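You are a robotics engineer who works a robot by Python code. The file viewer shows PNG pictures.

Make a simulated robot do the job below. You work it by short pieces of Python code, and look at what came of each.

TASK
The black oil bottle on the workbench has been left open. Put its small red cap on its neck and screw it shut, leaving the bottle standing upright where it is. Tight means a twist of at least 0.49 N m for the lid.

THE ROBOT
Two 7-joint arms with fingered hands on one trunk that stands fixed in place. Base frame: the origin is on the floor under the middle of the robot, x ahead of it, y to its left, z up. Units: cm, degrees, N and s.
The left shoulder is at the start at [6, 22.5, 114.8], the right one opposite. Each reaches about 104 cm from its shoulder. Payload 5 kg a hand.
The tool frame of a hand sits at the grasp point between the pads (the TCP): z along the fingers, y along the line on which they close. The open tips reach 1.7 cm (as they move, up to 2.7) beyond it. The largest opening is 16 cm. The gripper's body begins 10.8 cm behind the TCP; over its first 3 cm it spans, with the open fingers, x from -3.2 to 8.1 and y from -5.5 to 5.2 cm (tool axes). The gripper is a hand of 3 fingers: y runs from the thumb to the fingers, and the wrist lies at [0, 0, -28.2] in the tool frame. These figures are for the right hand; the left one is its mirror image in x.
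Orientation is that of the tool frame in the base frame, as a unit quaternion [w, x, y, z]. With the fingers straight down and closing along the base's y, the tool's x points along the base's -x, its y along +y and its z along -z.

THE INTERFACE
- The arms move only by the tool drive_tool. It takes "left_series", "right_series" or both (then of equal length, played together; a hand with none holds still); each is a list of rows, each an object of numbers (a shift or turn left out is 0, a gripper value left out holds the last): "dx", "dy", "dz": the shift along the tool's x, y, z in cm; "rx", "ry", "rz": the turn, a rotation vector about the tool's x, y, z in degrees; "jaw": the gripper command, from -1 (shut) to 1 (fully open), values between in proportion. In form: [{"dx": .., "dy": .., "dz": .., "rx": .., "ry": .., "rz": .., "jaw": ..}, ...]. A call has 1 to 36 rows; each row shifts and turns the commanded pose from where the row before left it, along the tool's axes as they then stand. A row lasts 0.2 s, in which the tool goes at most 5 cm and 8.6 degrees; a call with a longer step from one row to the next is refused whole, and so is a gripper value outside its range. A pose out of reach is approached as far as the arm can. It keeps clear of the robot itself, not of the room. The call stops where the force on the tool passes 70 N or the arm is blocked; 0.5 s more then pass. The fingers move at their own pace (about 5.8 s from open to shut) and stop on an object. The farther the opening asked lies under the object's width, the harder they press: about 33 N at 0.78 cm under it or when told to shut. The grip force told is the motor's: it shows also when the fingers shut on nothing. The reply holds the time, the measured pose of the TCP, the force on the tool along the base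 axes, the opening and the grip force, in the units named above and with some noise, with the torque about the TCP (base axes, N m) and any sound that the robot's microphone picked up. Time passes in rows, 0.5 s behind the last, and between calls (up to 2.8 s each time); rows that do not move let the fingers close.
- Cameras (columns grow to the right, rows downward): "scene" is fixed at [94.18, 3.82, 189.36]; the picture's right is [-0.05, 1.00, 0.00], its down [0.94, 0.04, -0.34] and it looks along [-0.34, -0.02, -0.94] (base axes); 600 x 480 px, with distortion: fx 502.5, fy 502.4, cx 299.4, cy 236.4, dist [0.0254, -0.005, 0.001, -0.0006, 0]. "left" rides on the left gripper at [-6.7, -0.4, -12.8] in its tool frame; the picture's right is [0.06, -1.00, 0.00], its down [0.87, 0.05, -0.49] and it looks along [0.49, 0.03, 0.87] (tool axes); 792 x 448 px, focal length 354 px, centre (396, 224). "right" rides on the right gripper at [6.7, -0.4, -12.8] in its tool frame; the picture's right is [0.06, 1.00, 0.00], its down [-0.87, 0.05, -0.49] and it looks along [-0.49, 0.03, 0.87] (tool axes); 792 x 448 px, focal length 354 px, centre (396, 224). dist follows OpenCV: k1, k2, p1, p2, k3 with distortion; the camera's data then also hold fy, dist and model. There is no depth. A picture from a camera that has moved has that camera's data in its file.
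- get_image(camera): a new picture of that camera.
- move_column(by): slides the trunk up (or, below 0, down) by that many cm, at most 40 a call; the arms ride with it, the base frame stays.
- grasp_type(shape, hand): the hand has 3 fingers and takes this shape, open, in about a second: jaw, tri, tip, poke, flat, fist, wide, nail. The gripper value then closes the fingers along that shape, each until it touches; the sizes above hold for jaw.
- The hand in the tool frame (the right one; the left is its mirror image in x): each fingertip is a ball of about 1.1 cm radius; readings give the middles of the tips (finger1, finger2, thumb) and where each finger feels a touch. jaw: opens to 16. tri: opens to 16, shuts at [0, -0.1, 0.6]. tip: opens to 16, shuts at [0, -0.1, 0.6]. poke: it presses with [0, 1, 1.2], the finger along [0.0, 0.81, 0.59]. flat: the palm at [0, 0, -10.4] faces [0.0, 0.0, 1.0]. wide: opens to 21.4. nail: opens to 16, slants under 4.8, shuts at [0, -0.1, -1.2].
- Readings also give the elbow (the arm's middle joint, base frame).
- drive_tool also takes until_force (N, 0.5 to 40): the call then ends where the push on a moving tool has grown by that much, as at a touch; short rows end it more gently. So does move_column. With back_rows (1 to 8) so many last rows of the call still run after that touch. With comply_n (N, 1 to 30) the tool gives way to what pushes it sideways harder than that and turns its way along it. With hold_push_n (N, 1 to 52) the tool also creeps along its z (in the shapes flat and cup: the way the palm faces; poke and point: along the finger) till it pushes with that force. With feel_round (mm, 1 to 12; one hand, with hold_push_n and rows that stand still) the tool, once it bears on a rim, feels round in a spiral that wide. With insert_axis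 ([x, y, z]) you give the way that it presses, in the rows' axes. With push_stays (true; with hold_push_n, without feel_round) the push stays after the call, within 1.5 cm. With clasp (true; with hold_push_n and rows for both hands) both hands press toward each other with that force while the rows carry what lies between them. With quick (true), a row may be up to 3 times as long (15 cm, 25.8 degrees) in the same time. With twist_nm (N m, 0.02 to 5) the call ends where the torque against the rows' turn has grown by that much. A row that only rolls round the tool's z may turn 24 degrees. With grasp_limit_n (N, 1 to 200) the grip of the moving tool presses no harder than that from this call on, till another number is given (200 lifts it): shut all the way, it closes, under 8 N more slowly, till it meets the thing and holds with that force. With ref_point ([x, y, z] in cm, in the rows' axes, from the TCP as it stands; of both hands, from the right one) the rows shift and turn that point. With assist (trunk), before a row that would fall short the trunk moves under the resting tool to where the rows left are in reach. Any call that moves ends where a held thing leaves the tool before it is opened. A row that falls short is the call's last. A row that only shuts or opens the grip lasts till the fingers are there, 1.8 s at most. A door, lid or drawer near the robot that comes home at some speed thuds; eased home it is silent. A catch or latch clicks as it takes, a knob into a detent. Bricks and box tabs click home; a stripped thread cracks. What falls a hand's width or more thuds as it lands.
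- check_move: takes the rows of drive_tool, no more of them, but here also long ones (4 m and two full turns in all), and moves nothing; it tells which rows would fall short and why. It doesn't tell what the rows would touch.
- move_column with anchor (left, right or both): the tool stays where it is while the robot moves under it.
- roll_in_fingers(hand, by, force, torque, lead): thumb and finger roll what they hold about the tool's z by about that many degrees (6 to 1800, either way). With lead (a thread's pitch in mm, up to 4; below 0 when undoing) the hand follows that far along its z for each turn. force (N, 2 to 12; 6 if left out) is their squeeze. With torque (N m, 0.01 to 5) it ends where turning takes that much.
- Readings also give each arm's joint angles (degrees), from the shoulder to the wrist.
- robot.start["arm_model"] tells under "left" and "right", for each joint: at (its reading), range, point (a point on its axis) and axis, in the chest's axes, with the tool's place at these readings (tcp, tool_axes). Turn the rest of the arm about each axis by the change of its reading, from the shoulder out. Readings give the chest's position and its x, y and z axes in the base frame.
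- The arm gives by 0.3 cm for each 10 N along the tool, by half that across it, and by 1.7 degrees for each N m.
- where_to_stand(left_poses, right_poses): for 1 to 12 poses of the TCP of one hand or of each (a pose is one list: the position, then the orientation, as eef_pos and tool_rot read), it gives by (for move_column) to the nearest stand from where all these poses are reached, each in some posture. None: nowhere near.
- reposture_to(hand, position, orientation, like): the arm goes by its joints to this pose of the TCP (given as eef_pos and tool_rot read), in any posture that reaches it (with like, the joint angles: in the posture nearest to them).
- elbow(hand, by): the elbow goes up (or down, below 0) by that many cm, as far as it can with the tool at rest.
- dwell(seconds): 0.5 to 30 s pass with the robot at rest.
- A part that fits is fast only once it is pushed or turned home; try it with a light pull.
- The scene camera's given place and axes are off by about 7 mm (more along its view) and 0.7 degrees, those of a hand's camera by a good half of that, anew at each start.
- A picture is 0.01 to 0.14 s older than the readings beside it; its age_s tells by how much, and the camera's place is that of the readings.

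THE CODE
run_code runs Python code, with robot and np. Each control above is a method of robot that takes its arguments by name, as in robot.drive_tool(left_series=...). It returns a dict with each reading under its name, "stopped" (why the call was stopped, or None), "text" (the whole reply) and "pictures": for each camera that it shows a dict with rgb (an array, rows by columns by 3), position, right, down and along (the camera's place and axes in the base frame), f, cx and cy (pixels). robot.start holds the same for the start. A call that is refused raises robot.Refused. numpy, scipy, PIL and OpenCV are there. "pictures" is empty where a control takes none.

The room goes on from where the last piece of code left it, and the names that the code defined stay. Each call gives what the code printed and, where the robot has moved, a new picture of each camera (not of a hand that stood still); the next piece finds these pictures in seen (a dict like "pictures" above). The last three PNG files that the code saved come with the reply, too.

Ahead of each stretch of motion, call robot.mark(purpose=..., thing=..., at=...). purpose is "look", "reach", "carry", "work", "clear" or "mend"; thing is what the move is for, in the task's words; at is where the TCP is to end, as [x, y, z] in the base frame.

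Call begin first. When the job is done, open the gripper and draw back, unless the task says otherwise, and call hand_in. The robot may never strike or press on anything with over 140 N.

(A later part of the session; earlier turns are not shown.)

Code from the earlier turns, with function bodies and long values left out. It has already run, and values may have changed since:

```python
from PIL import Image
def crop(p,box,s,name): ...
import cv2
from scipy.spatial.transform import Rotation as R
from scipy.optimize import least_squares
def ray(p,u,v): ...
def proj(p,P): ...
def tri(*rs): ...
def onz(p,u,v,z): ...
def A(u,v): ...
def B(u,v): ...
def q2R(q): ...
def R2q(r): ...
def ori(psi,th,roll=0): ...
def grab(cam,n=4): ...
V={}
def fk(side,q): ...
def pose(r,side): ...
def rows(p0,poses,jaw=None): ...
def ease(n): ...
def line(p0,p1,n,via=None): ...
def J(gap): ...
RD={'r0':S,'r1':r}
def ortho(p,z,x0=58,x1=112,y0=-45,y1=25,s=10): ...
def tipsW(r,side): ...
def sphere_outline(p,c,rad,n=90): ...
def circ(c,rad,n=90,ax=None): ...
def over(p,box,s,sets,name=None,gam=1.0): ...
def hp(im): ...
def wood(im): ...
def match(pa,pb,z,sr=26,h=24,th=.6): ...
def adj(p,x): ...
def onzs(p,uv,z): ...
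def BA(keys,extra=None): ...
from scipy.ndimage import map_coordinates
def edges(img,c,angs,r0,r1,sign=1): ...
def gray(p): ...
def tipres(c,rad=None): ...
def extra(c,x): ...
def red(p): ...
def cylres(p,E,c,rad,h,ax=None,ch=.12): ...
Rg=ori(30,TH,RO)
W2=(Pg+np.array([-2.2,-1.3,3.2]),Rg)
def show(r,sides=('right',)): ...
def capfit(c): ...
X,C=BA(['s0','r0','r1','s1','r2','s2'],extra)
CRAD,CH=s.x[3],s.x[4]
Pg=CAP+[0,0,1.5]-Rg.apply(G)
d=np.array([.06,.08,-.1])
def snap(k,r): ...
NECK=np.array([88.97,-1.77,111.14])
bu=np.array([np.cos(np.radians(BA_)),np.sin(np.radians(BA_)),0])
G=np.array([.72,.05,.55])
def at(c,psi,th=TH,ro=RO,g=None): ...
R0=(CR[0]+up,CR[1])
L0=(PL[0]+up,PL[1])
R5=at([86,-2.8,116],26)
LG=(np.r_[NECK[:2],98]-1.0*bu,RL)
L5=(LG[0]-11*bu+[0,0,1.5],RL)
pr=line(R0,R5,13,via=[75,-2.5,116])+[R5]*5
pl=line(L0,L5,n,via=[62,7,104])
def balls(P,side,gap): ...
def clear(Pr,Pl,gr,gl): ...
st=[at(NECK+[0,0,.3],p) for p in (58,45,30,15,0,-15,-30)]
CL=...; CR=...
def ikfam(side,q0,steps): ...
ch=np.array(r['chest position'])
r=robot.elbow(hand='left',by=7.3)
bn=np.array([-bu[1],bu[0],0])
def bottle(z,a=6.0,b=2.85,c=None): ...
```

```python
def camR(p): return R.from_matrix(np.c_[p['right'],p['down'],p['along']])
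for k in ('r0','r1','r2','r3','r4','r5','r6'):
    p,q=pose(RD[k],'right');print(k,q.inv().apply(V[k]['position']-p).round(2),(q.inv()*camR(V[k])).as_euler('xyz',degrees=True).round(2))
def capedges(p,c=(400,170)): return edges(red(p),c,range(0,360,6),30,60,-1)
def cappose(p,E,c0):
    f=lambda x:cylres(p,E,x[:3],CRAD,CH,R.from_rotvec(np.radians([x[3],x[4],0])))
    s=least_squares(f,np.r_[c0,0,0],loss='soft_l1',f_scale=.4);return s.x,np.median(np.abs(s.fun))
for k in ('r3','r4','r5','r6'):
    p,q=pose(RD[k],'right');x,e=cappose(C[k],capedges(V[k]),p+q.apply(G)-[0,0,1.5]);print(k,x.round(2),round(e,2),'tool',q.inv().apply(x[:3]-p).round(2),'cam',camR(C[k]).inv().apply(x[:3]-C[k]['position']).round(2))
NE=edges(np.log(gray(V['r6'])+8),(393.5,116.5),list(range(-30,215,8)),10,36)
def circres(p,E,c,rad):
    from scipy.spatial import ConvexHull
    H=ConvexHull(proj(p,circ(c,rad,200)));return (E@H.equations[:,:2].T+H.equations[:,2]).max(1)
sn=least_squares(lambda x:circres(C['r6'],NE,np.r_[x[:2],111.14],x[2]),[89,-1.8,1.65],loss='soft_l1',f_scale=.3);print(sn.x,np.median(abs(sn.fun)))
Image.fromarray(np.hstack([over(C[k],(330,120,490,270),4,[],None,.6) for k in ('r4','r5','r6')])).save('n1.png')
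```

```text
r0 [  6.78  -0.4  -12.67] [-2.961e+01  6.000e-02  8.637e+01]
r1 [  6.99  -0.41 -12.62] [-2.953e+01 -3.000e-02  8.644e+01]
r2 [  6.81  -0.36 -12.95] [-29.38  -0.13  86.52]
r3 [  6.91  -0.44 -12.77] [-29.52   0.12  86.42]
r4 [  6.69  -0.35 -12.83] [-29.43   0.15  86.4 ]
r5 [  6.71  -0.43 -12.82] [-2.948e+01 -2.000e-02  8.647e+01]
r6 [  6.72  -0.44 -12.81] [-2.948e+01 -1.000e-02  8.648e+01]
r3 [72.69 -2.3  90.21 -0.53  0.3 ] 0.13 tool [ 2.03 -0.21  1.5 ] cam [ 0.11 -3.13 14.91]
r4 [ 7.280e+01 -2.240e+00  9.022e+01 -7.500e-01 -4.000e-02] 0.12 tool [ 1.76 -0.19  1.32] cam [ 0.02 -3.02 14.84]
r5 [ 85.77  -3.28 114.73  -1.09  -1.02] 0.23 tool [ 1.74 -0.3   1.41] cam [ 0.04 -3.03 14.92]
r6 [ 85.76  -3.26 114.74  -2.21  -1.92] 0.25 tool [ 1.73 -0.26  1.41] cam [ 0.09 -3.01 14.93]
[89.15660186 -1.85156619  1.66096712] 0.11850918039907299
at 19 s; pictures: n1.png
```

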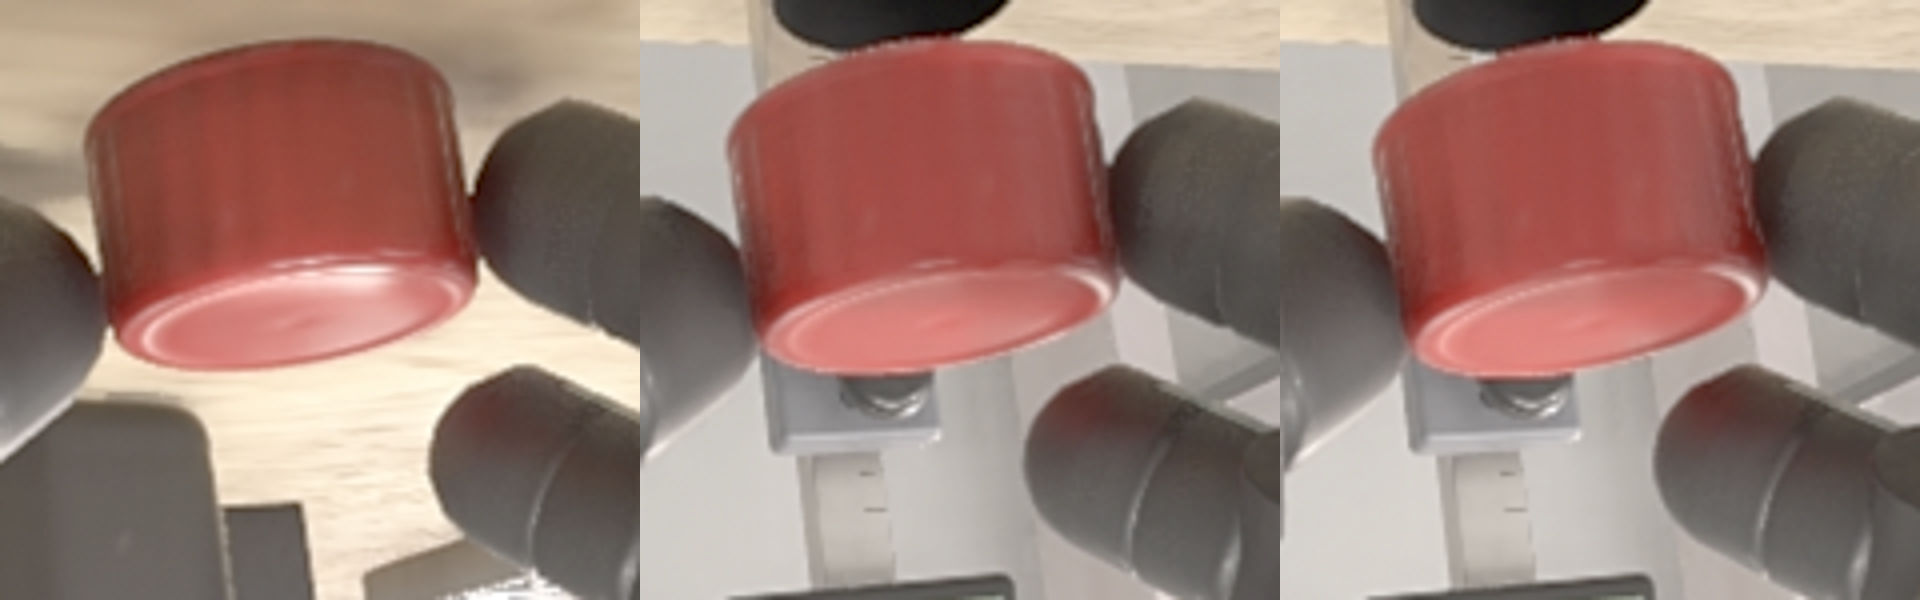

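```python
MR=R.from_euler('xyz',[-29.48,0.03,86.46],degrees=True);MP=np.array([6.72,-.41,-12.8])
def tcp_cam(p):
    q=camR(p)*MR.inv();return np.array(p['position'])-q.apply(MP),q
for k,cmd in (('r2',W2),('r3',(Pg,Rg)),('r4',(Pg+d,Rg)),('r6',R5)):
    t=tcp_cam(V[k]);print(k,(t[0]-cmd[0]).round(2),np.degrees((t[1]*cmd[1].inv()).as_rotvec()).round(2))
CR=tcp_cam(V['r6'])
Bt=np.array([1.74,-.26,1.39]);NECK=np.array([89.1,-1.83,111.14])
R7=at(NECK+[0,0,1.5],56,g=Bt)
LG=(LG[0]+[0,-.2,0],LG[1])
robot.mark(purpose='carry',thing='small red cap',at=R7[0].round(2).tolist())
r=robot.drive_tool(right_series=rows(CR,line(CR,R7,8),J(2.6)),left_series=rows(CL,line(CL,LG,8),[None]*5+[J(7)]*3),grasp_limit_n=10)
CR,CL=R7,LG
show(r,('left','right'))
if r['stopped'] is None:
    robot.mark(purpose='reach',thing='black oil bottle',at=LG[0].round(2).tolist())
    r=robot.drive_tool(left_series=[{'jaw':J(4.4)}],grasp_limit_n=28)
    show(r,('left','right'))
snap('7',r)
over(C['r7'],(300,40,500,230),6,[circ(NECK,1.66)],'n2.png',.6)
over(C['s7'],(210,340,310,440),8,[circ(NECK,1.66,24)],'n1.png',.7);
```

```text
r2 [-0.18 -0.17 -0.08] [-0.17  0.13  0.09]
r3 [-0.14 -0.19 -0.13] [-0.13  0.1  -0.35]
r4 [-0.08 -0.1  -0.13] [-0.16  0.18 -0.3 ]
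r6 [-0.22 -0.41  0.1 ] [-0.17 -0.24 -0.34]
time_s: 20.6
left_eef_pos: [88.14, -1.59, 98.06]
left_tool_rot: [0.627, 0.081, 0.772, -0.068]
left_wrist_force: [0.0, -0.8, 0.5]
left_moment: [-0.02, 0.0, 0.04]
left_finger_gap: 6.94
left_grasp_force: 0.1
left_shape: jaw
left_fingertips: [[-1.45, 4.64, 0.55], [1.59, 4.58, 0.48], [0.02, -4.59, 0.6]]
left_joint angles: [-33.3, 76.3, -31.8, 86.9, 24.0, -57.3, 113.9]
left_elbow: [40.45, 5.33, 132.38]
right_eef_pos: [89.49, -1.7, 114.82]
right_tool_rot: [0.333, -0.33, 0.851, 0.235]
right_wrist_force: [0.2, -0.2, 0.5]
right_moment: [-0.03, 0.01, -0.02]
right_finger_gap: 2.83
right_grasp_force: 9.2
right_shape: tip
right_fingertips: [[1.43, 2.9, 0.71], [-1.5, 1.75, 0.48], [-0.02, -2.6, 0.49]]
right_touch: [[1.17, 2.06, 0.65], -, [0.16, -1.6, 0.62]]
right_joint angles: [3.9, 63.8, 31.3, 41.5, -27.4, 59.0, -143.6]
right_elbow: [43.77, -27.97, 133.43]
left joints allow a turn about the tool's z of: [360.0, -190.0]
right joints allow a turn about the tool's z of: [340.0, -30.0]
trunk travel left (down, up): [-58.6, 0.4]
chest position: [0.08, -0.06, 119.92]
time_s: 21.9
left_eef_pos: [88.16, -1.57, 98.05]
left_tool_rot: [0.627, 0.081, 0.772, -0.068]
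left_wrist_force: [1.1, 0.3, 0.0]
left_mean force: [0.63, 0.09, 0.22]
left_moment: [0.0, 0.0, 0.01]
left_finger_gap: 5.15
left_grasp_force: 28.3
left_shape: jaw
left_fingertips: [[-1.53, 3.68, 0.58], [1.54, 3.72, 0.59], [0.0, -3.67, 0.41]]
left_touch: [[-1.54, 2.82, 0.6], [1.5, 2.88, 0.65], [0.04, -2.79, 0.5]]
left_joint angles: [-33.3, 76.3, -31.8, 87.0, 24.0, -57.3, 113.9]
left_elbow: [40.45, 5.33, 132.38]
right_eef_pos: [89.49, -1.68, 114.79]
right_tool_rot: [0.332, -0.33, 0.851, 0.237]
right_wrist_force: [0.3, -0.5, 1.3]
right_mean force: [0.09, 0.19, 0.92]
right_moment: [-0.02, 0.03, 0.04]
right_finger_gap: 2.83
right_grasp_force: 9.8
right_shape: tip
right_fingertips: [[1.43, 2.9, 0.71], [-1.5, 1.75, 0.48], [-0.02, -2.6, 0.49]]
right_touch: [[1.26, 2.15, 0.68], -, [0.25, -1.62, 0.57]]
right_joint angles: [3.9, 63.8, 31.3, 41.7, -27.4, 58.9, -143.4]
right_elbow: [43.77, -27.97, 133.43]
left joints allow a turn about the tool's z of: [360.0, -190.0]
trunk travel left (down, up): [-58.6, 0.4]
chest position: [0.1, -0.06, 119.92]
at 22 s; pictures: scene, right, left, n2.png, n1.png
```

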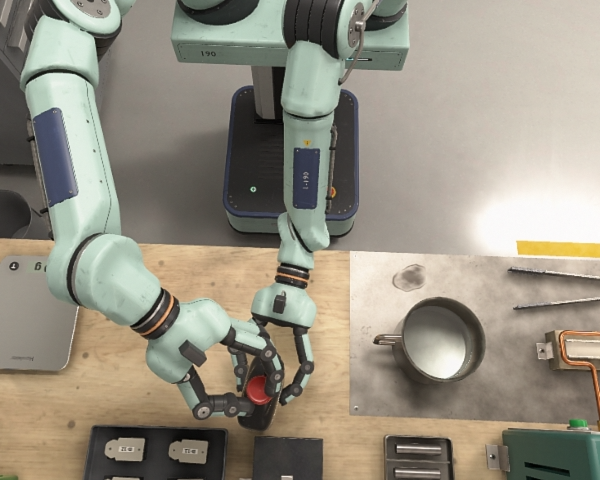

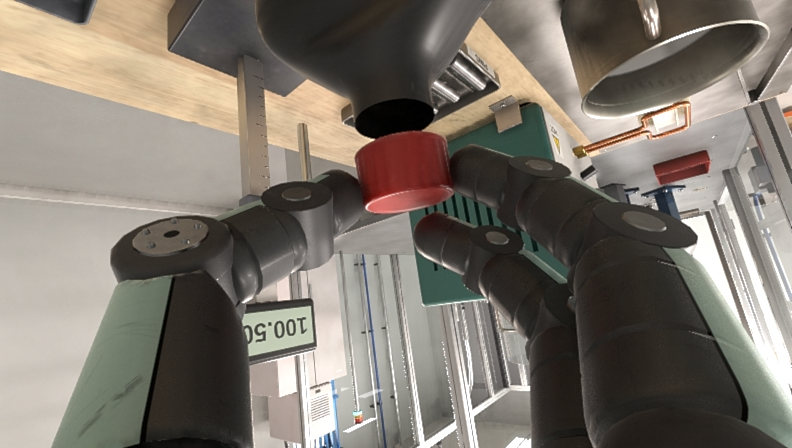

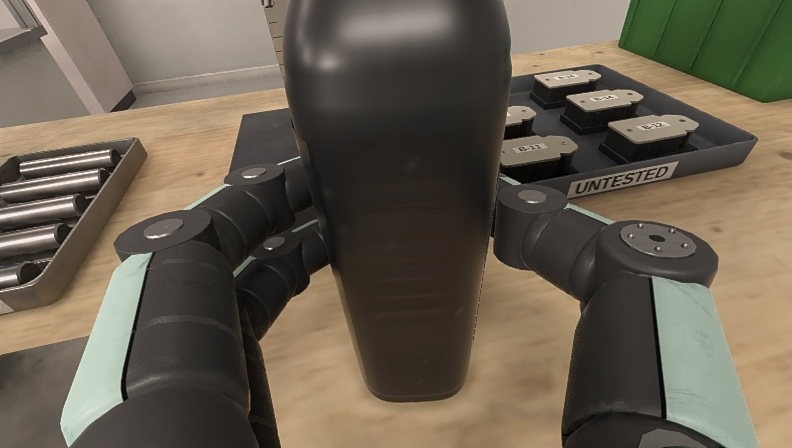

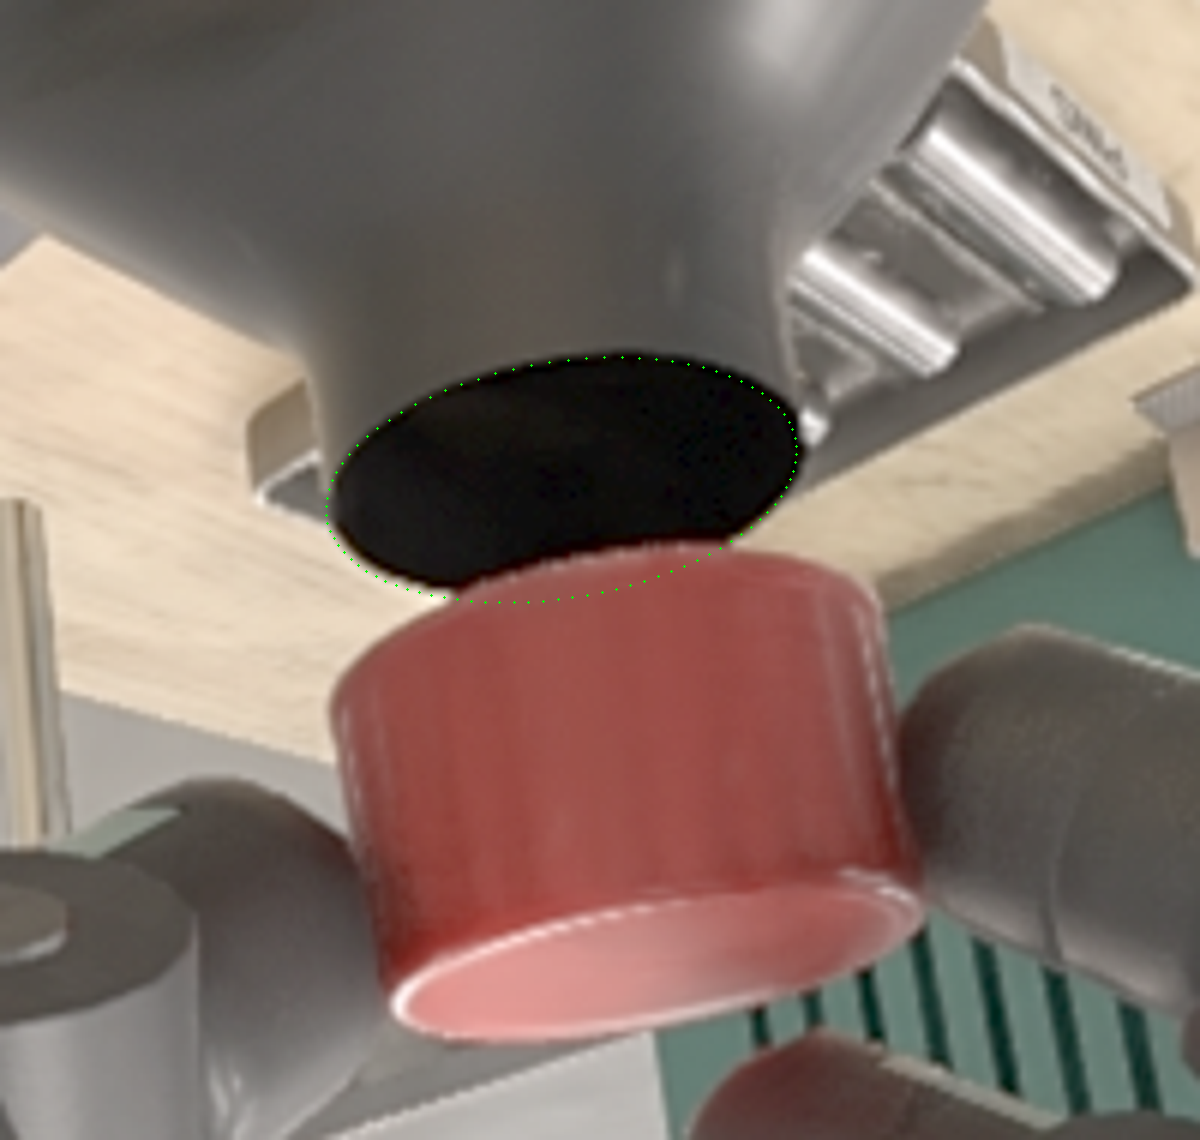

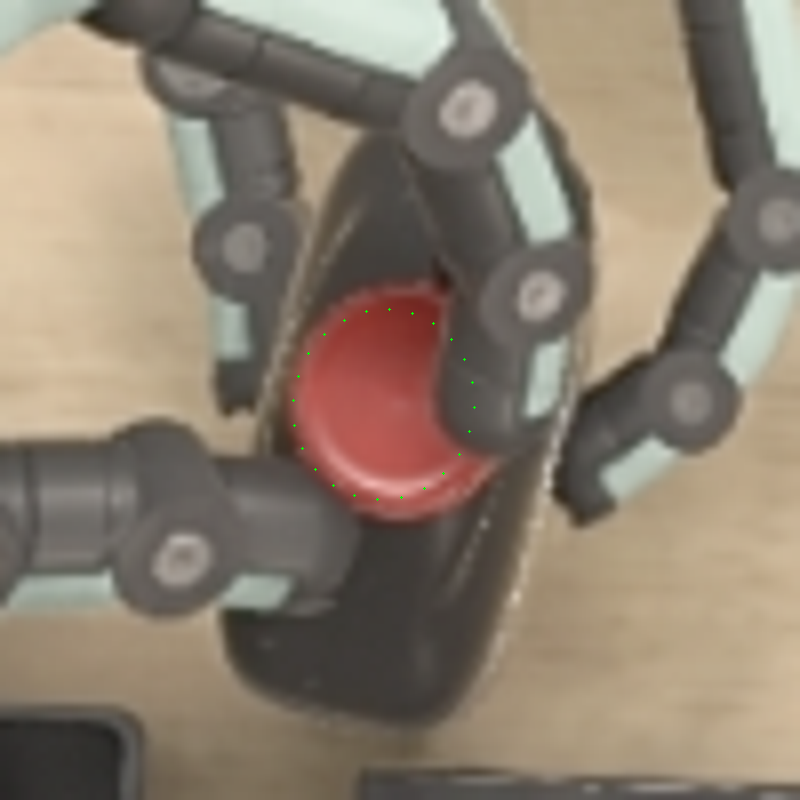

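```python
p,q=tcp_cam(V['r7']);print('cam tcp',p.round(2),'cmd',CR[0].round(2),np.degrees((q*CR[1].inv()).as_rotvec()).round(2))
E=capedges(V['r7'],(403,171));x,e=cappose(C['r7'],E,p+q.apply(Bt));print('cap',x.round(2),e)
sl=least_squares(lambda x:cylres(C['r7'],E,x,CRAD,CH),x[:3],loss='soft_l1',f_scale=.4);print('cap level fit',sl.x.round(2),np.median(abs(sl.fun)))
NE7=edges(np.log(gray(V['r7'])+8),(394,119),list(range(-14,215,6)),12,44)
sn=least_squares(lambda x:circres(C['r7'],NE7,np.r_[x[:2],111.14],x[2]),[89,-1.8,1.65],loss='soft_l1',f_scale=.3);print('neck z fixed',sn.x.round(2),np.median(abs(sn.fun)))
sn=least_squares(lambda x:np.r_[circres(C['r7'],NE7,x[:3],x[3]),circres(C['r6'],NE,x[:3],x[3])],[89,-1.8,111.1,1.65],loss='soft_l1',f_scale=.3);print('neck 2 views',sn.x.round(2),np.median(abs(sn.fun)))
Es=edges(red(V['s7']),(260,389.5),list(range(80,200,8))+list(range(255,320,8)),9,19,-1)
ss=least_squares(lambda y:cylres(C['s7'],Es,np.r_[y[:2],x[2]],y[2],CH),[89,-1.8,1.9]);print('cap scene',ss.x.round(2))
g=gray(V['s1']);pts=[]
for a in np.radians(range(0,360,12)):
    rr=np.arange(9,15,.1);v=map_coordinates(g,[389.3-rr*np.sin(a),257.8+rr*np.cos(a)],order=3);k=v.argmax();pts.append((257.8+rr[k]*np.cos(a),389.3-rr[k]*np.sin(a)))
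s3=least_squares(lambda y:circres(C['s1'],np.array(pts),np.r_[y[:2],111.14],y[2]),[89,-1.8,1.65],loss='soft_l1',f_scale=.3);print('neck scene',s3.x.round(2))
Image.fromarray(np.hstack([over(C[k],(220,345,300,440),9,[circ(np.r_[s3.x[:2],111.14],s3.x[2],24),bottle(105.5,5.6,2.8)[::2]],None,.6) for k in ('s1','s7')])).save('n1.png')
ax=R.from_rotvec(np.radians([x[3],x[4],0]))
over(C['r7'],(330,70,480,230),7,[circ(sn.x[:3],sn.x[3]),circ(sl.x,CRAD),circ(sl.x+[0,0,CH],CRAD-.12)],'n2.png',.6);
```

```text
cam tcp [ 89.5   -1.63 114.67] cmd [ 89.31  -1.8  114.87] [0.32 0.44 0.14]
cap [ 89.26  -1.44 112.41  -0.68  -1.63] 0.46892487616520384
cap level fit [ 89.19  -1.48 112.43] 0.6563249788762704
neck z fixed [89.03 -1.85  1.65] 0.1588554200868657
neck 2 views [ 88.96  -1.94 111.22   1.64] 0.32511225328633486
cap scene [89.15 -1.29  1.88]
neck scene [88.89 -1.82  1.79]
at 22 s; pictures: n1.png, n2.png
```

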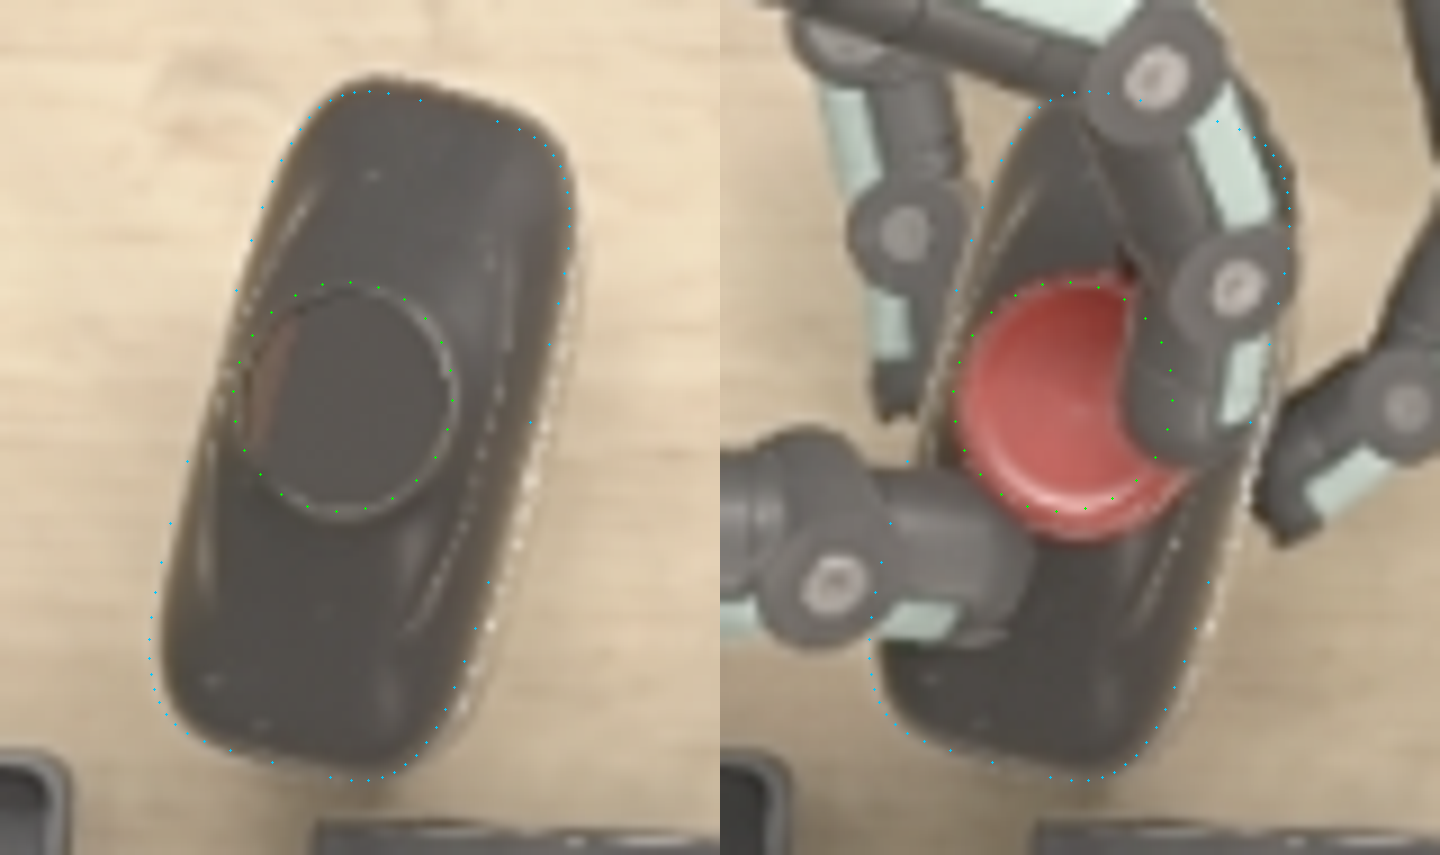

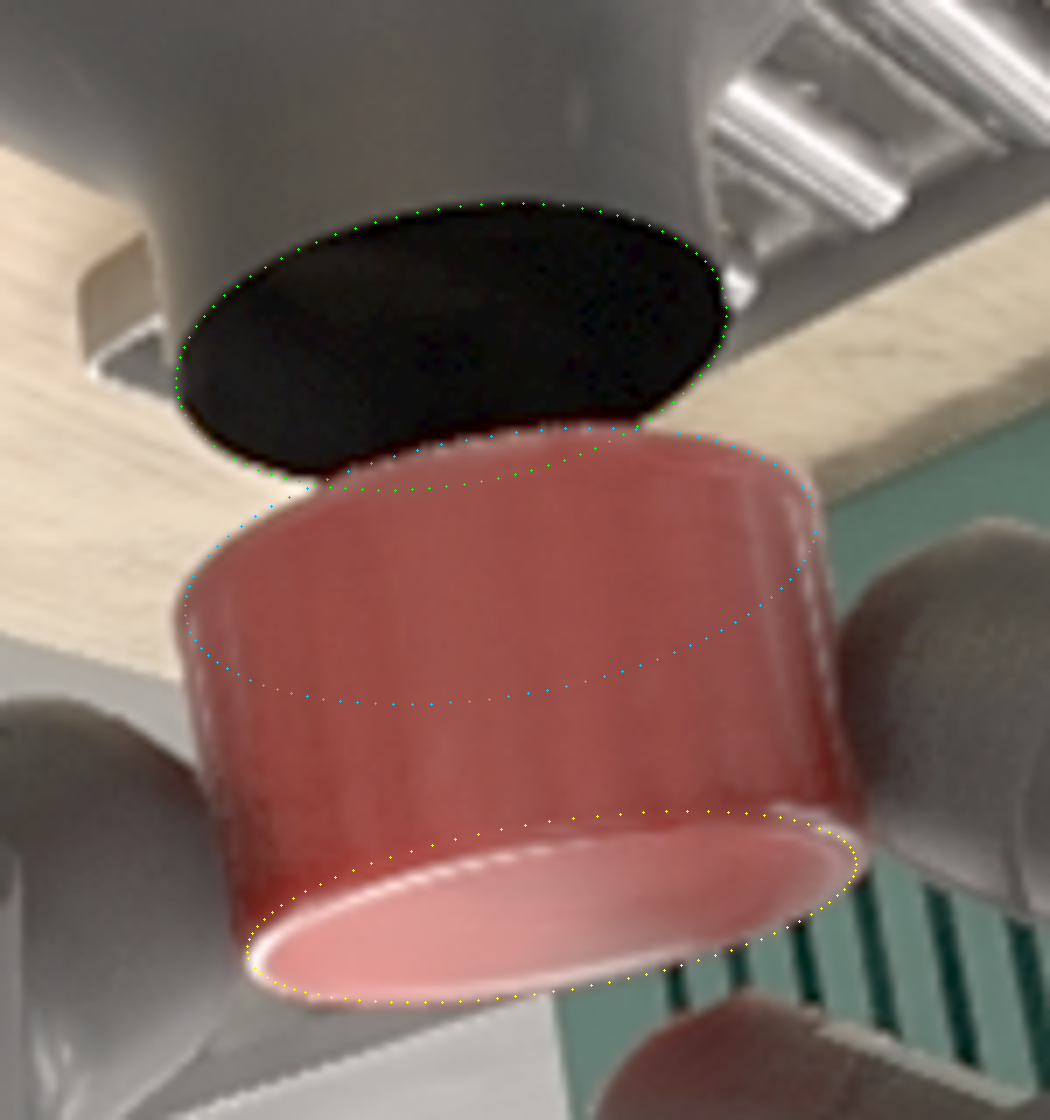

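```python
def about(P,c,rv,shift=(0,0,0)):
    Q=R.from_rotvec(np.radians(rv));return (np.array(c)+Q.apply(P[0]-c)+shift,Q*P[1])
CR=((p+pose(r,'right')[0])/2,q)
cc=np.array([89.21,-1.45,113.5])
R8=about(CR,cc,[.6,1.1,0],[-.24,-.47,-.85])
r=robot.drive_tool(right_series=rows(CR,line(CR,R8,3)))
CR=R8;show(r)
snap('8',r)
p,q=tcp_cam(V['r8']);print('cam tcp',p.round(2),'cmd',CR[0].round(2))
E=capedges(V['r8'],(403,171));x,e=cappose(C['r8'],E,p+q.apply(Bt));print('cap',x.round(2),e)
Es=edges(red(V['s8']),(257,388),list(range(80,200,8))+list(range(255,320,8)),9,19,-1)
ss=least_squares(lambda y:cylres(C['s8'],Es,np.r_[y[:2],x[2]],y[2],CH),[89,-1.8,1.9]);print('cap scene',ss.x.round(2))
over(C['r8'],(330,70,480,250),6,[circ(sn.x[:3],sn.x[3])],'n2.png',.6);
```

```text
time_s: 22.9
right_eef_pos: [89.45, -1.91, 114.57]
right_tool_rot: [0.331, -0.327, 0.852, 0.24]
right_wrist_force: [3.2, 2.7, 11.0]
right_moment: [0.0, -0.02, 0.01]
right_finger_gap: 2.84
right_grasp_force: 9.4
right_shape: tip
right_fingertips: [[1.43, 2.9, 0.71], [-1.5, 1.75, 0.48], [-0.02, -2.49, 0.41]]
right_touch: [[1.2, 2.23, 0.62], -, [0.22, -1.65, 0.61]]
right_joint angles: [4.4, 63.9, 31.5, 42.1, -27.0, 58.8, -143.5]
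right_elbow: [43.53, -28.22, 133.59]
right joints allow a turn about the tool's z of: [340.0, -30.0]
trunk travel left (down, up): [-58.6, 0.4]
chest position: [0.04, -0.06, 119.93]
cam tcp [ 89.41  -1.84 114.37] cmd [ 89.28  -2.14 113.87]
cap [ 89.05  -1.76 112.24  -8.83   3.79] 0.5450370079100963
cap scene [88.97 -1.38  1.87]
at 23 s; pictures: scene, n2.png
```

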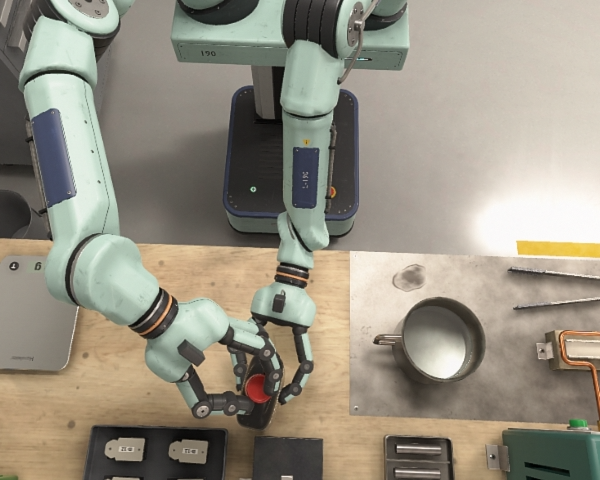

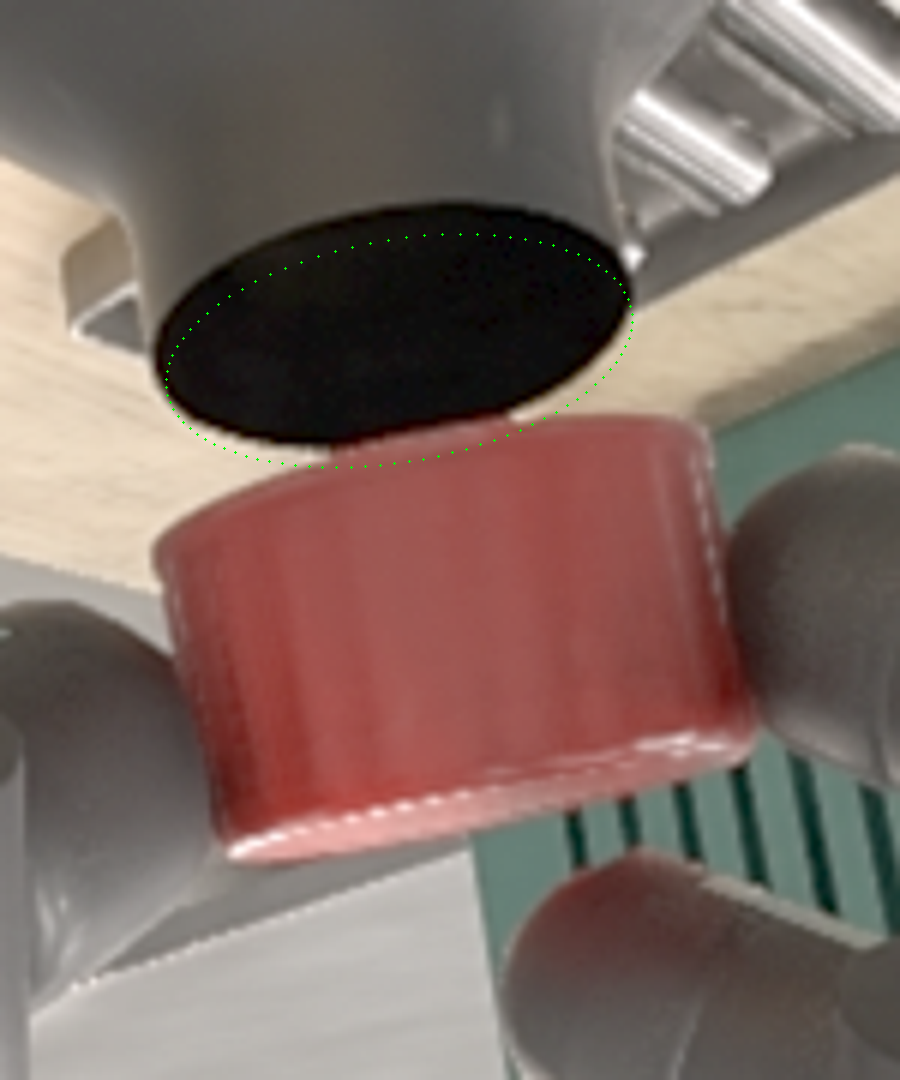

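```python
show(r,('left',))
V['l8']=grab('left')
over(C['r8'],(0,0,792,448),2,[],'n1.png',.7)
over(C['s8'],(170,290,340,450),7,[],'n2.png',.6)
Image.fromarray(np.hstack([over(C['r1'],(280,320,350,390),9,[],None,.7),over(C['r0'],(480,378,550,448),9,[],None,.7)])).save('n3.png')
```

```text
time_s: 22.9
left_eef_pos: [88.1, -1.68, 98.2]
left_tool_rot: [0.627, 0.084, 0.772, -0.066]
left_wrist_force: [-1.1, -2.5, 0.3]
left_moment: [0.18, -0.02, 0.02]
left_finger_gap: 5.15
left_grasp_force: 28.0
left_shape: jaw
left_fingertips: [[-1.48, 3.58, 0.6], [1.44, 3.6, 0.61], [0.0, -3.67, 0.41]]
left_touch: [[-1.52, 2.87, 0.54], [1.47, 2.87, 0.59], [0.0, -2.75, 0.57]]
left_joint angles: [-33.5, 76.4, -31.9, 87.0, 24.2, -57.4, 113.6]
left_elbow: [40.23, 5.52, 132.69]
trunk travel left (down, up): [-58.6, 0.4]
chest position: [0.04, -0.06, 119.93]
at 23 s; pictures: n1.png, n2.png, n3.png
```

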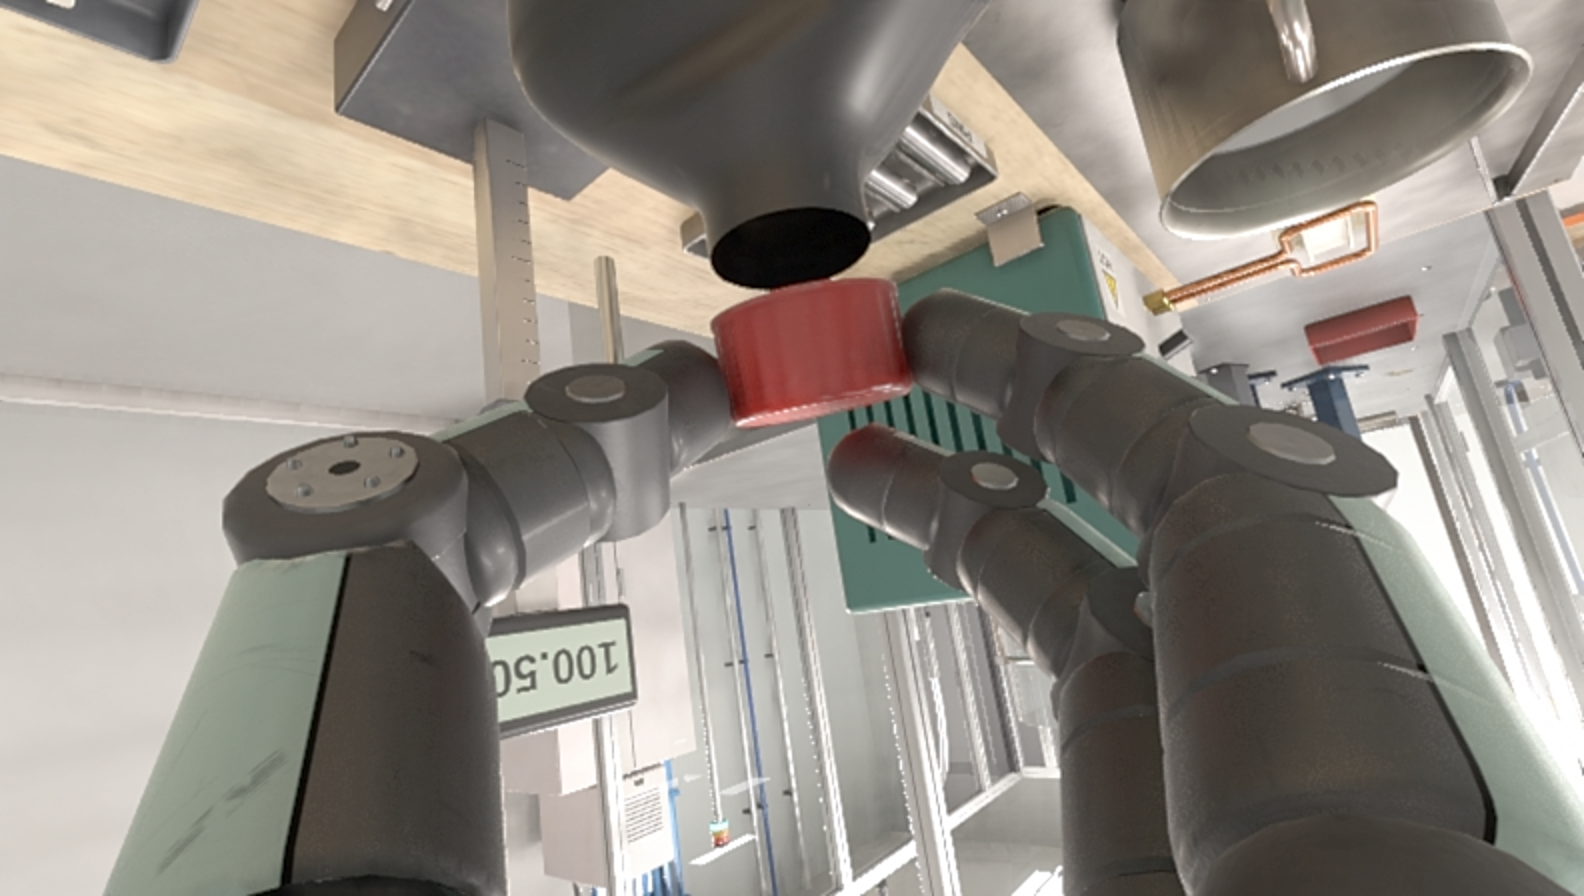

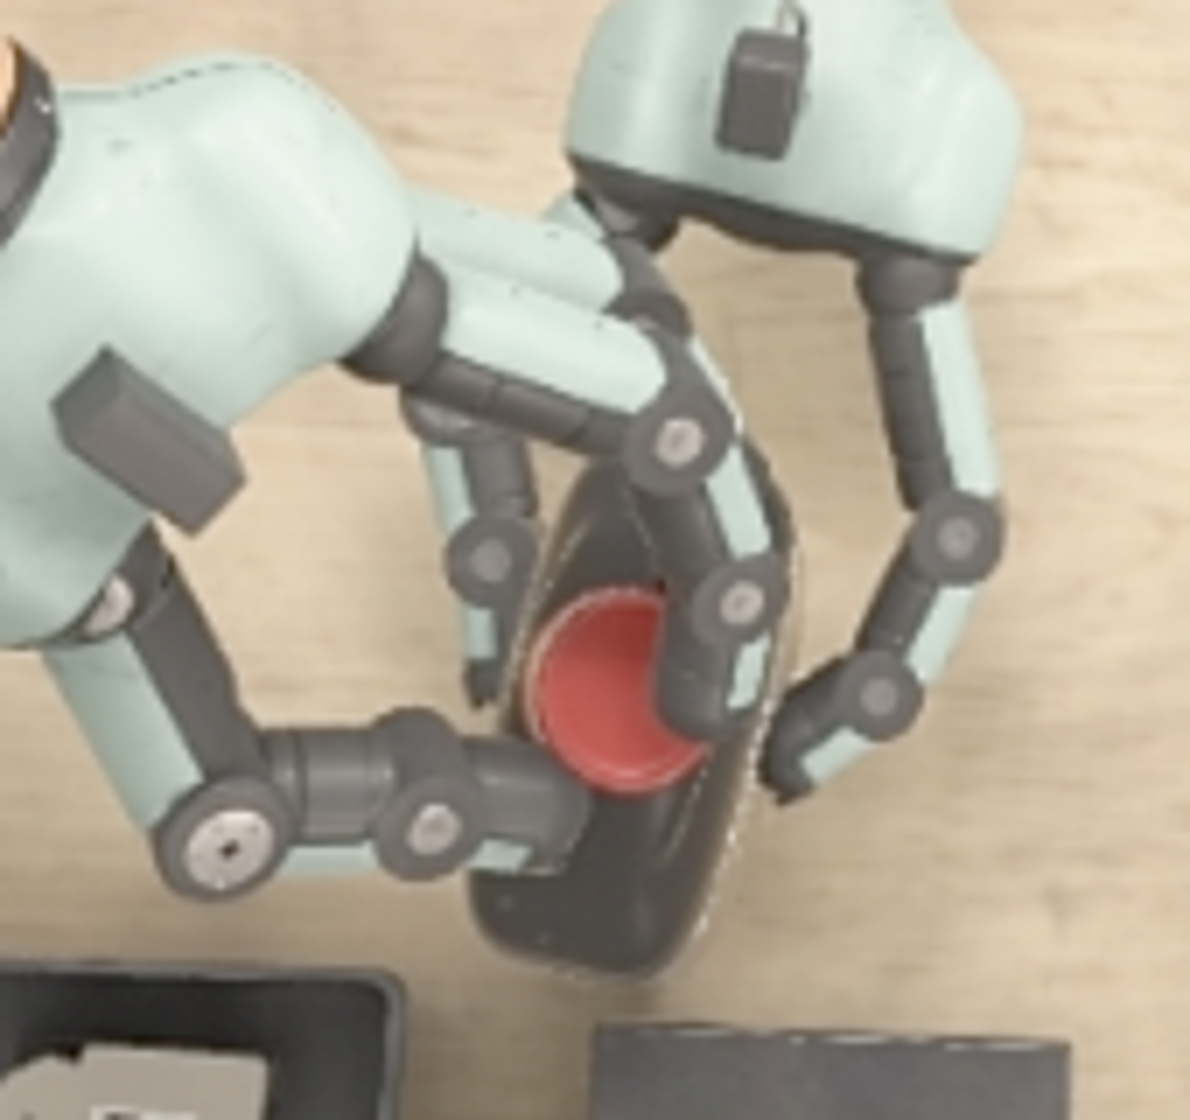

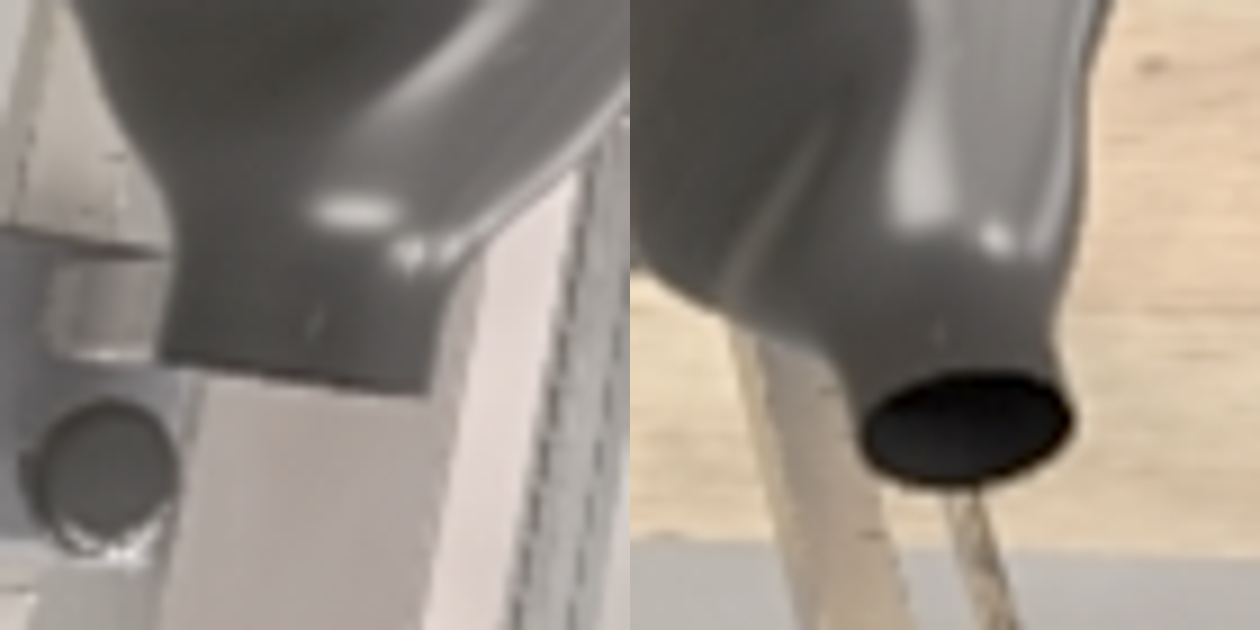

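```python
def refine_edges(p,x,rng=4):
    from scipy.spatial import ConvexHull
    ax=R.from_rotvec(np.radians([x[3],x[4],0]));upv=ax.apply([0,0,1.])
    uv=proj(p,np.r_[circ(x[:3],CRAD,120,ax),circ(x[:3]+upv*(CH-.12),CRAD,120,ax),circ(x[:3]+upv*CH,CRAD-.12,120,ax)])
    H=uv[ConvexHull(uv).vertices];H=np.r_[H,H[:1]];L=np.r_[0,np.cumsum(np.linalg.norm(np.diff(H,axis=0),axis=1))]
    t=np.linspace(0,L[-1],90,endpoint=False);P=np.c_[np.interp(t,L,H[:,0]),np.interp(t,L,H[:,1])]
    T=np.roll(P,-1,0)-np.roll(P,1,0);Nn=np.c_[T[:,1],-T[:,0]];Nn/=np.linalg.norm(Nn,axis=1)[:,None]
    im=cv2.GaussianBlur(p['rgb'].astype(np.float32),(0,0),.6);rr=np.arange(-rng,rng,.1);out=[]
    for a,n_ in zip(P,Nn):
        v=np.array([map_coordinates(im[...,c_],[a[1]+rr*n_[1],a[0]+rr*n_[0]],order=1) for c_ in range(3)])
        g=cv2.GaussianBlur(np.linalg.norm(np.gradient(v,axis=1),axis=0)[None],(0,0),4)[0];out.append(a+rr[g.argmax()]*n_)
    return np.array(out)
def capfull(k,c0=None):
    P=V['r'+k];m=(red(P)>45);m[:,:330]=0;m[:,480:]=0;m[:90]=0;m[240:]=0;vv,uu=np.nonzero(m)
    p,q=tcp_cam(P);x,e=cappose(C['r'+k],capedges(P,(uu.mean(),vv.mean())),p+q.apply(Bt))
    x2,e2=cappose(C['r'+k],refine_edges(C['r'+k],x,2),x[:3]);print(k,'cap',x.round(2),round(e,2),'|',x2.round(2),round(e2,2));return x2
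def neckfit(k,c,angs):
    E=edges(np.log(gray(V['r'+k])+8),c,angs,12,44)
    s=least_squares(lambda x:circres(C['r'+k],E,x,1.645),[89,-1.8,111.1],loss='soft_l1',f_scale=.3);print(k,'neck',s.x.round(2),np.median(abs(s.fun)).round(2));return s.x
for k in '3457':capfull(k)
neckfit('7',(394,119),range(-14,215,6))
x8=capfull('8');n8=neckfit('8',(395,124),range(-30,235,6))
def capsets(x):
    ax=R.from_rotvec(np.radians([x[3],x[4],0]));return [circ(x[:3],CRAD,60,ax),circ(x[:3]+ax.apply([0,0,CH]),CRAD-.12,60,ax)]
over(C['r8'],(330,70,480,230),7,capsets(x8)+[circ(n8,1.645),circ(n8+[0,0,1.25],1.645)],'n2.png',.6);
```

```text
3 cap [72.71 -2.29 90.2  -0.45  0.2 ] 0.15 | [72.68 -2.31 90.2  -0.55 -0.1 ] 0.19
4 cap [ 7.280e+01 -2.250e+00  9.022e+01 -7.400e-01  1.000e-02] 0.15 | [72.77 -2.27 90.22 -0.83 -0.16] 0.17
5 cap [ 85.8   -3.27 114.72  -0.99  -1.15] 0.22 | [ 85.76  -3.31 114.73  -1.7   -1.62] 0.31
7 cap [ 89.25  -1.45 112.42  -0.5   -1.64] 0.48 | [ 89.27  -1.49 112.41  -1.32  -1.5 ] 0.33
7 neck [ 89.01  -1.88 111.16] 0.16
8 cap [ 89.09  -1.72 112.22  -8.68   3.25] 0.43 | [ 89.09  -1.76 112.23  -9.06   3.51] 0.33
8 neck [ 88.8   -2.2  111.18] 0.08
at 23 s; pictures: n2.png
```

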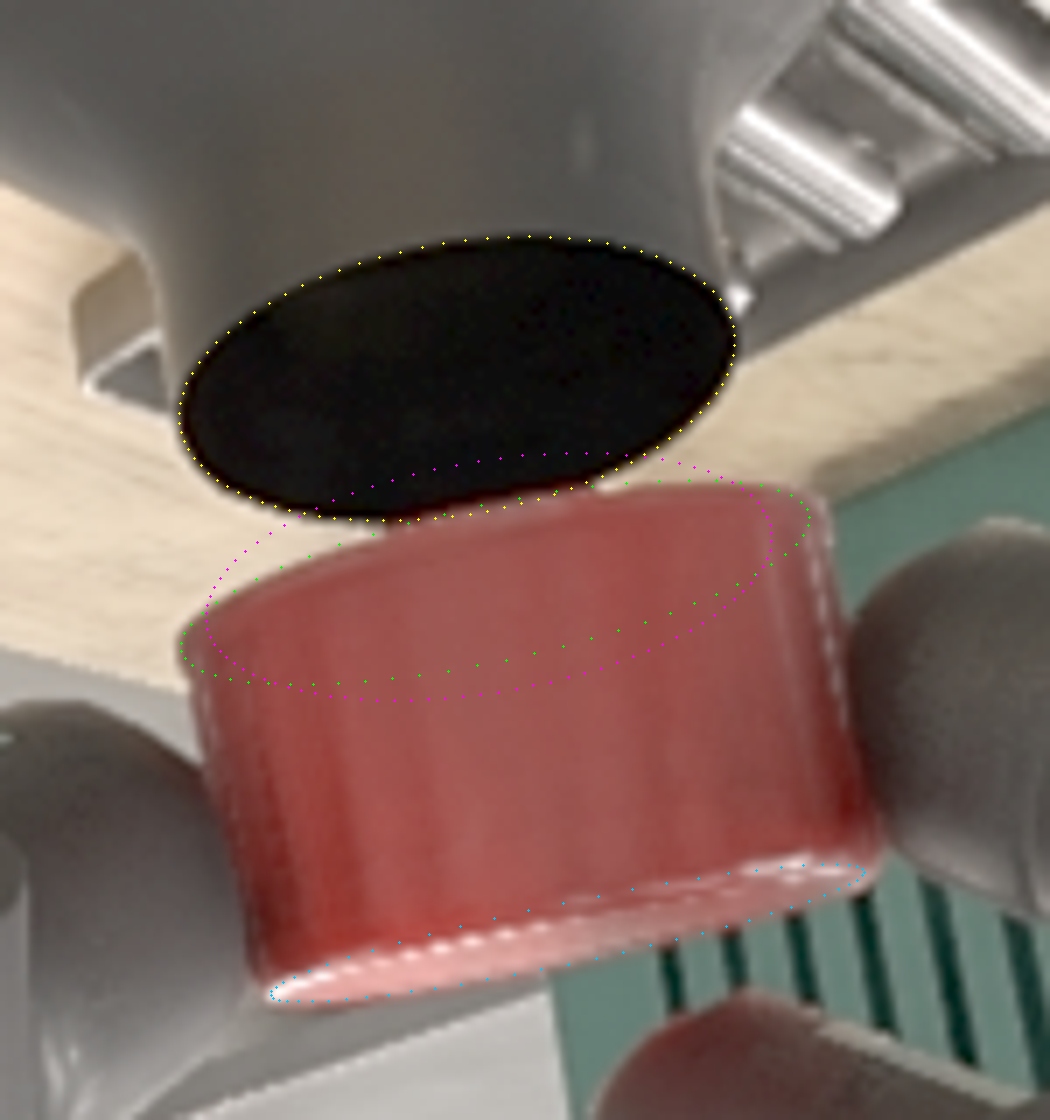

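```python
p,q=tcp_cam(V['r8']);Bt=q.inv().apply(x8[:3]-p)
NECK=np.array([88.98,-1.9,111.17])
Q9=R.from_rotvec(np.radians([8.7,-3.4,0]))*CR[1]
R9=(NECK+[0,0,1.65]-Q9.apply(Bt),Q9)
mid=(CR[0]+[0,0,.95],CR[1])
print(clear(R9,CL,4,6),[round(clear(about(R9,NECK,[0,0,-a],[0,0,-1.7]),CL,4,6),1) for a in range(0,100,15)])
robot.mark(purpose='mend',thing='small red cap',at=R9[0].round(2).tolist())
r=robot.drive_tool(right_series=rows(CR,[mid]+line(mid,R9,3)))
CR=R9;show(r,('left','right'))
snap('9',r)
p,q=tcp_cam(V['r9']);print('cam tcp',p.round(2),'cmd',CR[0].round(2))
x9=capfull('9');n9=neckfit('9',tuple(proj(C['r9'],NECK)[0]),range(-30,235,6))
def capscene(k,z,angs=list(range(80,200,8))+list(range(255,320,8))):
    Es=edges(red(V['s'+k]),tuple(proj(C['s'+k],np.r_[NECK[:2],z+CH])[0]),angs,9,19,-1)
    ss=least_squares(lambda y:cylres(C['s'+k],Es,np.r_[y[:2],z],1.88,CH),[89,-1.8],loss='soft_l1',f_scale=.3);print('cap scene',ss.x.round(2),'neck scene',s3.x[:2].round(2));return ss.x
capscene('9',x9[2])
over(C['r9'],(330,60,480,230),6,capsets(x9)+[circ(n9,1.645)],'n2.png',.6);
```

```text
7.6384829223048865 [np.float64(6.2), np.float64(6.0), np.float64(6.2), np.float64(4.2), np.float64(3.1), np.float64(3.4), np.float64(4.9)]
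time_s: 24.3
left_eef_pos: [88.05, -1.61, 98.24]
left_tool_rot: [0.627, 0.081, 0.772, -0.068]
left_wrist_force: [-1.3, -0.1, -0.2]
left_moment: [0.0, -0.02, 0.02]
left_finger_gap: 5.17
left_grasp_force: 28.4
left_shape: jaw
left_fingertips: [[-1.47, 3.72, 0.64], [1.44, 3.6, 0.61], [0.0, -3.67, 0.41]]
left_touch: [[-1.53, 2.92, 0.67], [1.52, 2.87, 0.6], [0.03, -2.81, 0.58]]
left_joint angles: [-33.3, 76.2, -31.8, 87.0, 24.0, -57.4, 113.9]
left_elbow: [40.5, 5.79, 132.79]
right_eef_pos: [89.04, -2.04, 114.8]
right_tool_rot: [0.376, -0.307, 0.823, 0.295]
right_wrist_force: [0.9, -0.5, -0.4]
right_moment: [0.0, -0.04, 0.02]
right_finger_gap: 2.8
right_grasp_force: 9.5
right_shape: tip
right_fingertips: [[1.43, 2.9, 0.71], [-1.5, 1.75, 0.48], [-0.06, -2.59, 0.58]]
right_touch: [[1.23, 2.11, 0.74], -, [0.24, -1.68, 0.53]]
right_joint angles: [12.0, 63.1, 39.5, 51.0, -20.2, 49.1, -146.0]
right_elbow: [42.88, -32.79, 132.84]
right joints allow a turn about the tool's z of: [360.0, -30.0]
trunk travel left (down, up): [-58.6, 0.4]
chest position: [0.09, -0.06, 119.92]
cam tcp [ 89.07  -2.15 114.87] cmd [ 89.21  -2.31 114.93]
9 cap [ 88.88  -1.69 112.69   7.72  -3.86] 0.46 | [ 88.78  -1.82 112.7    6.64  -2.99] 0.28
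9 neck [ 89.    -1.93 111.15] 0.15
cap scene [88.78 -1.6 ] neck scene [88.89 -1.82]
at 24 s; pictures: scene, right, n2.png
```

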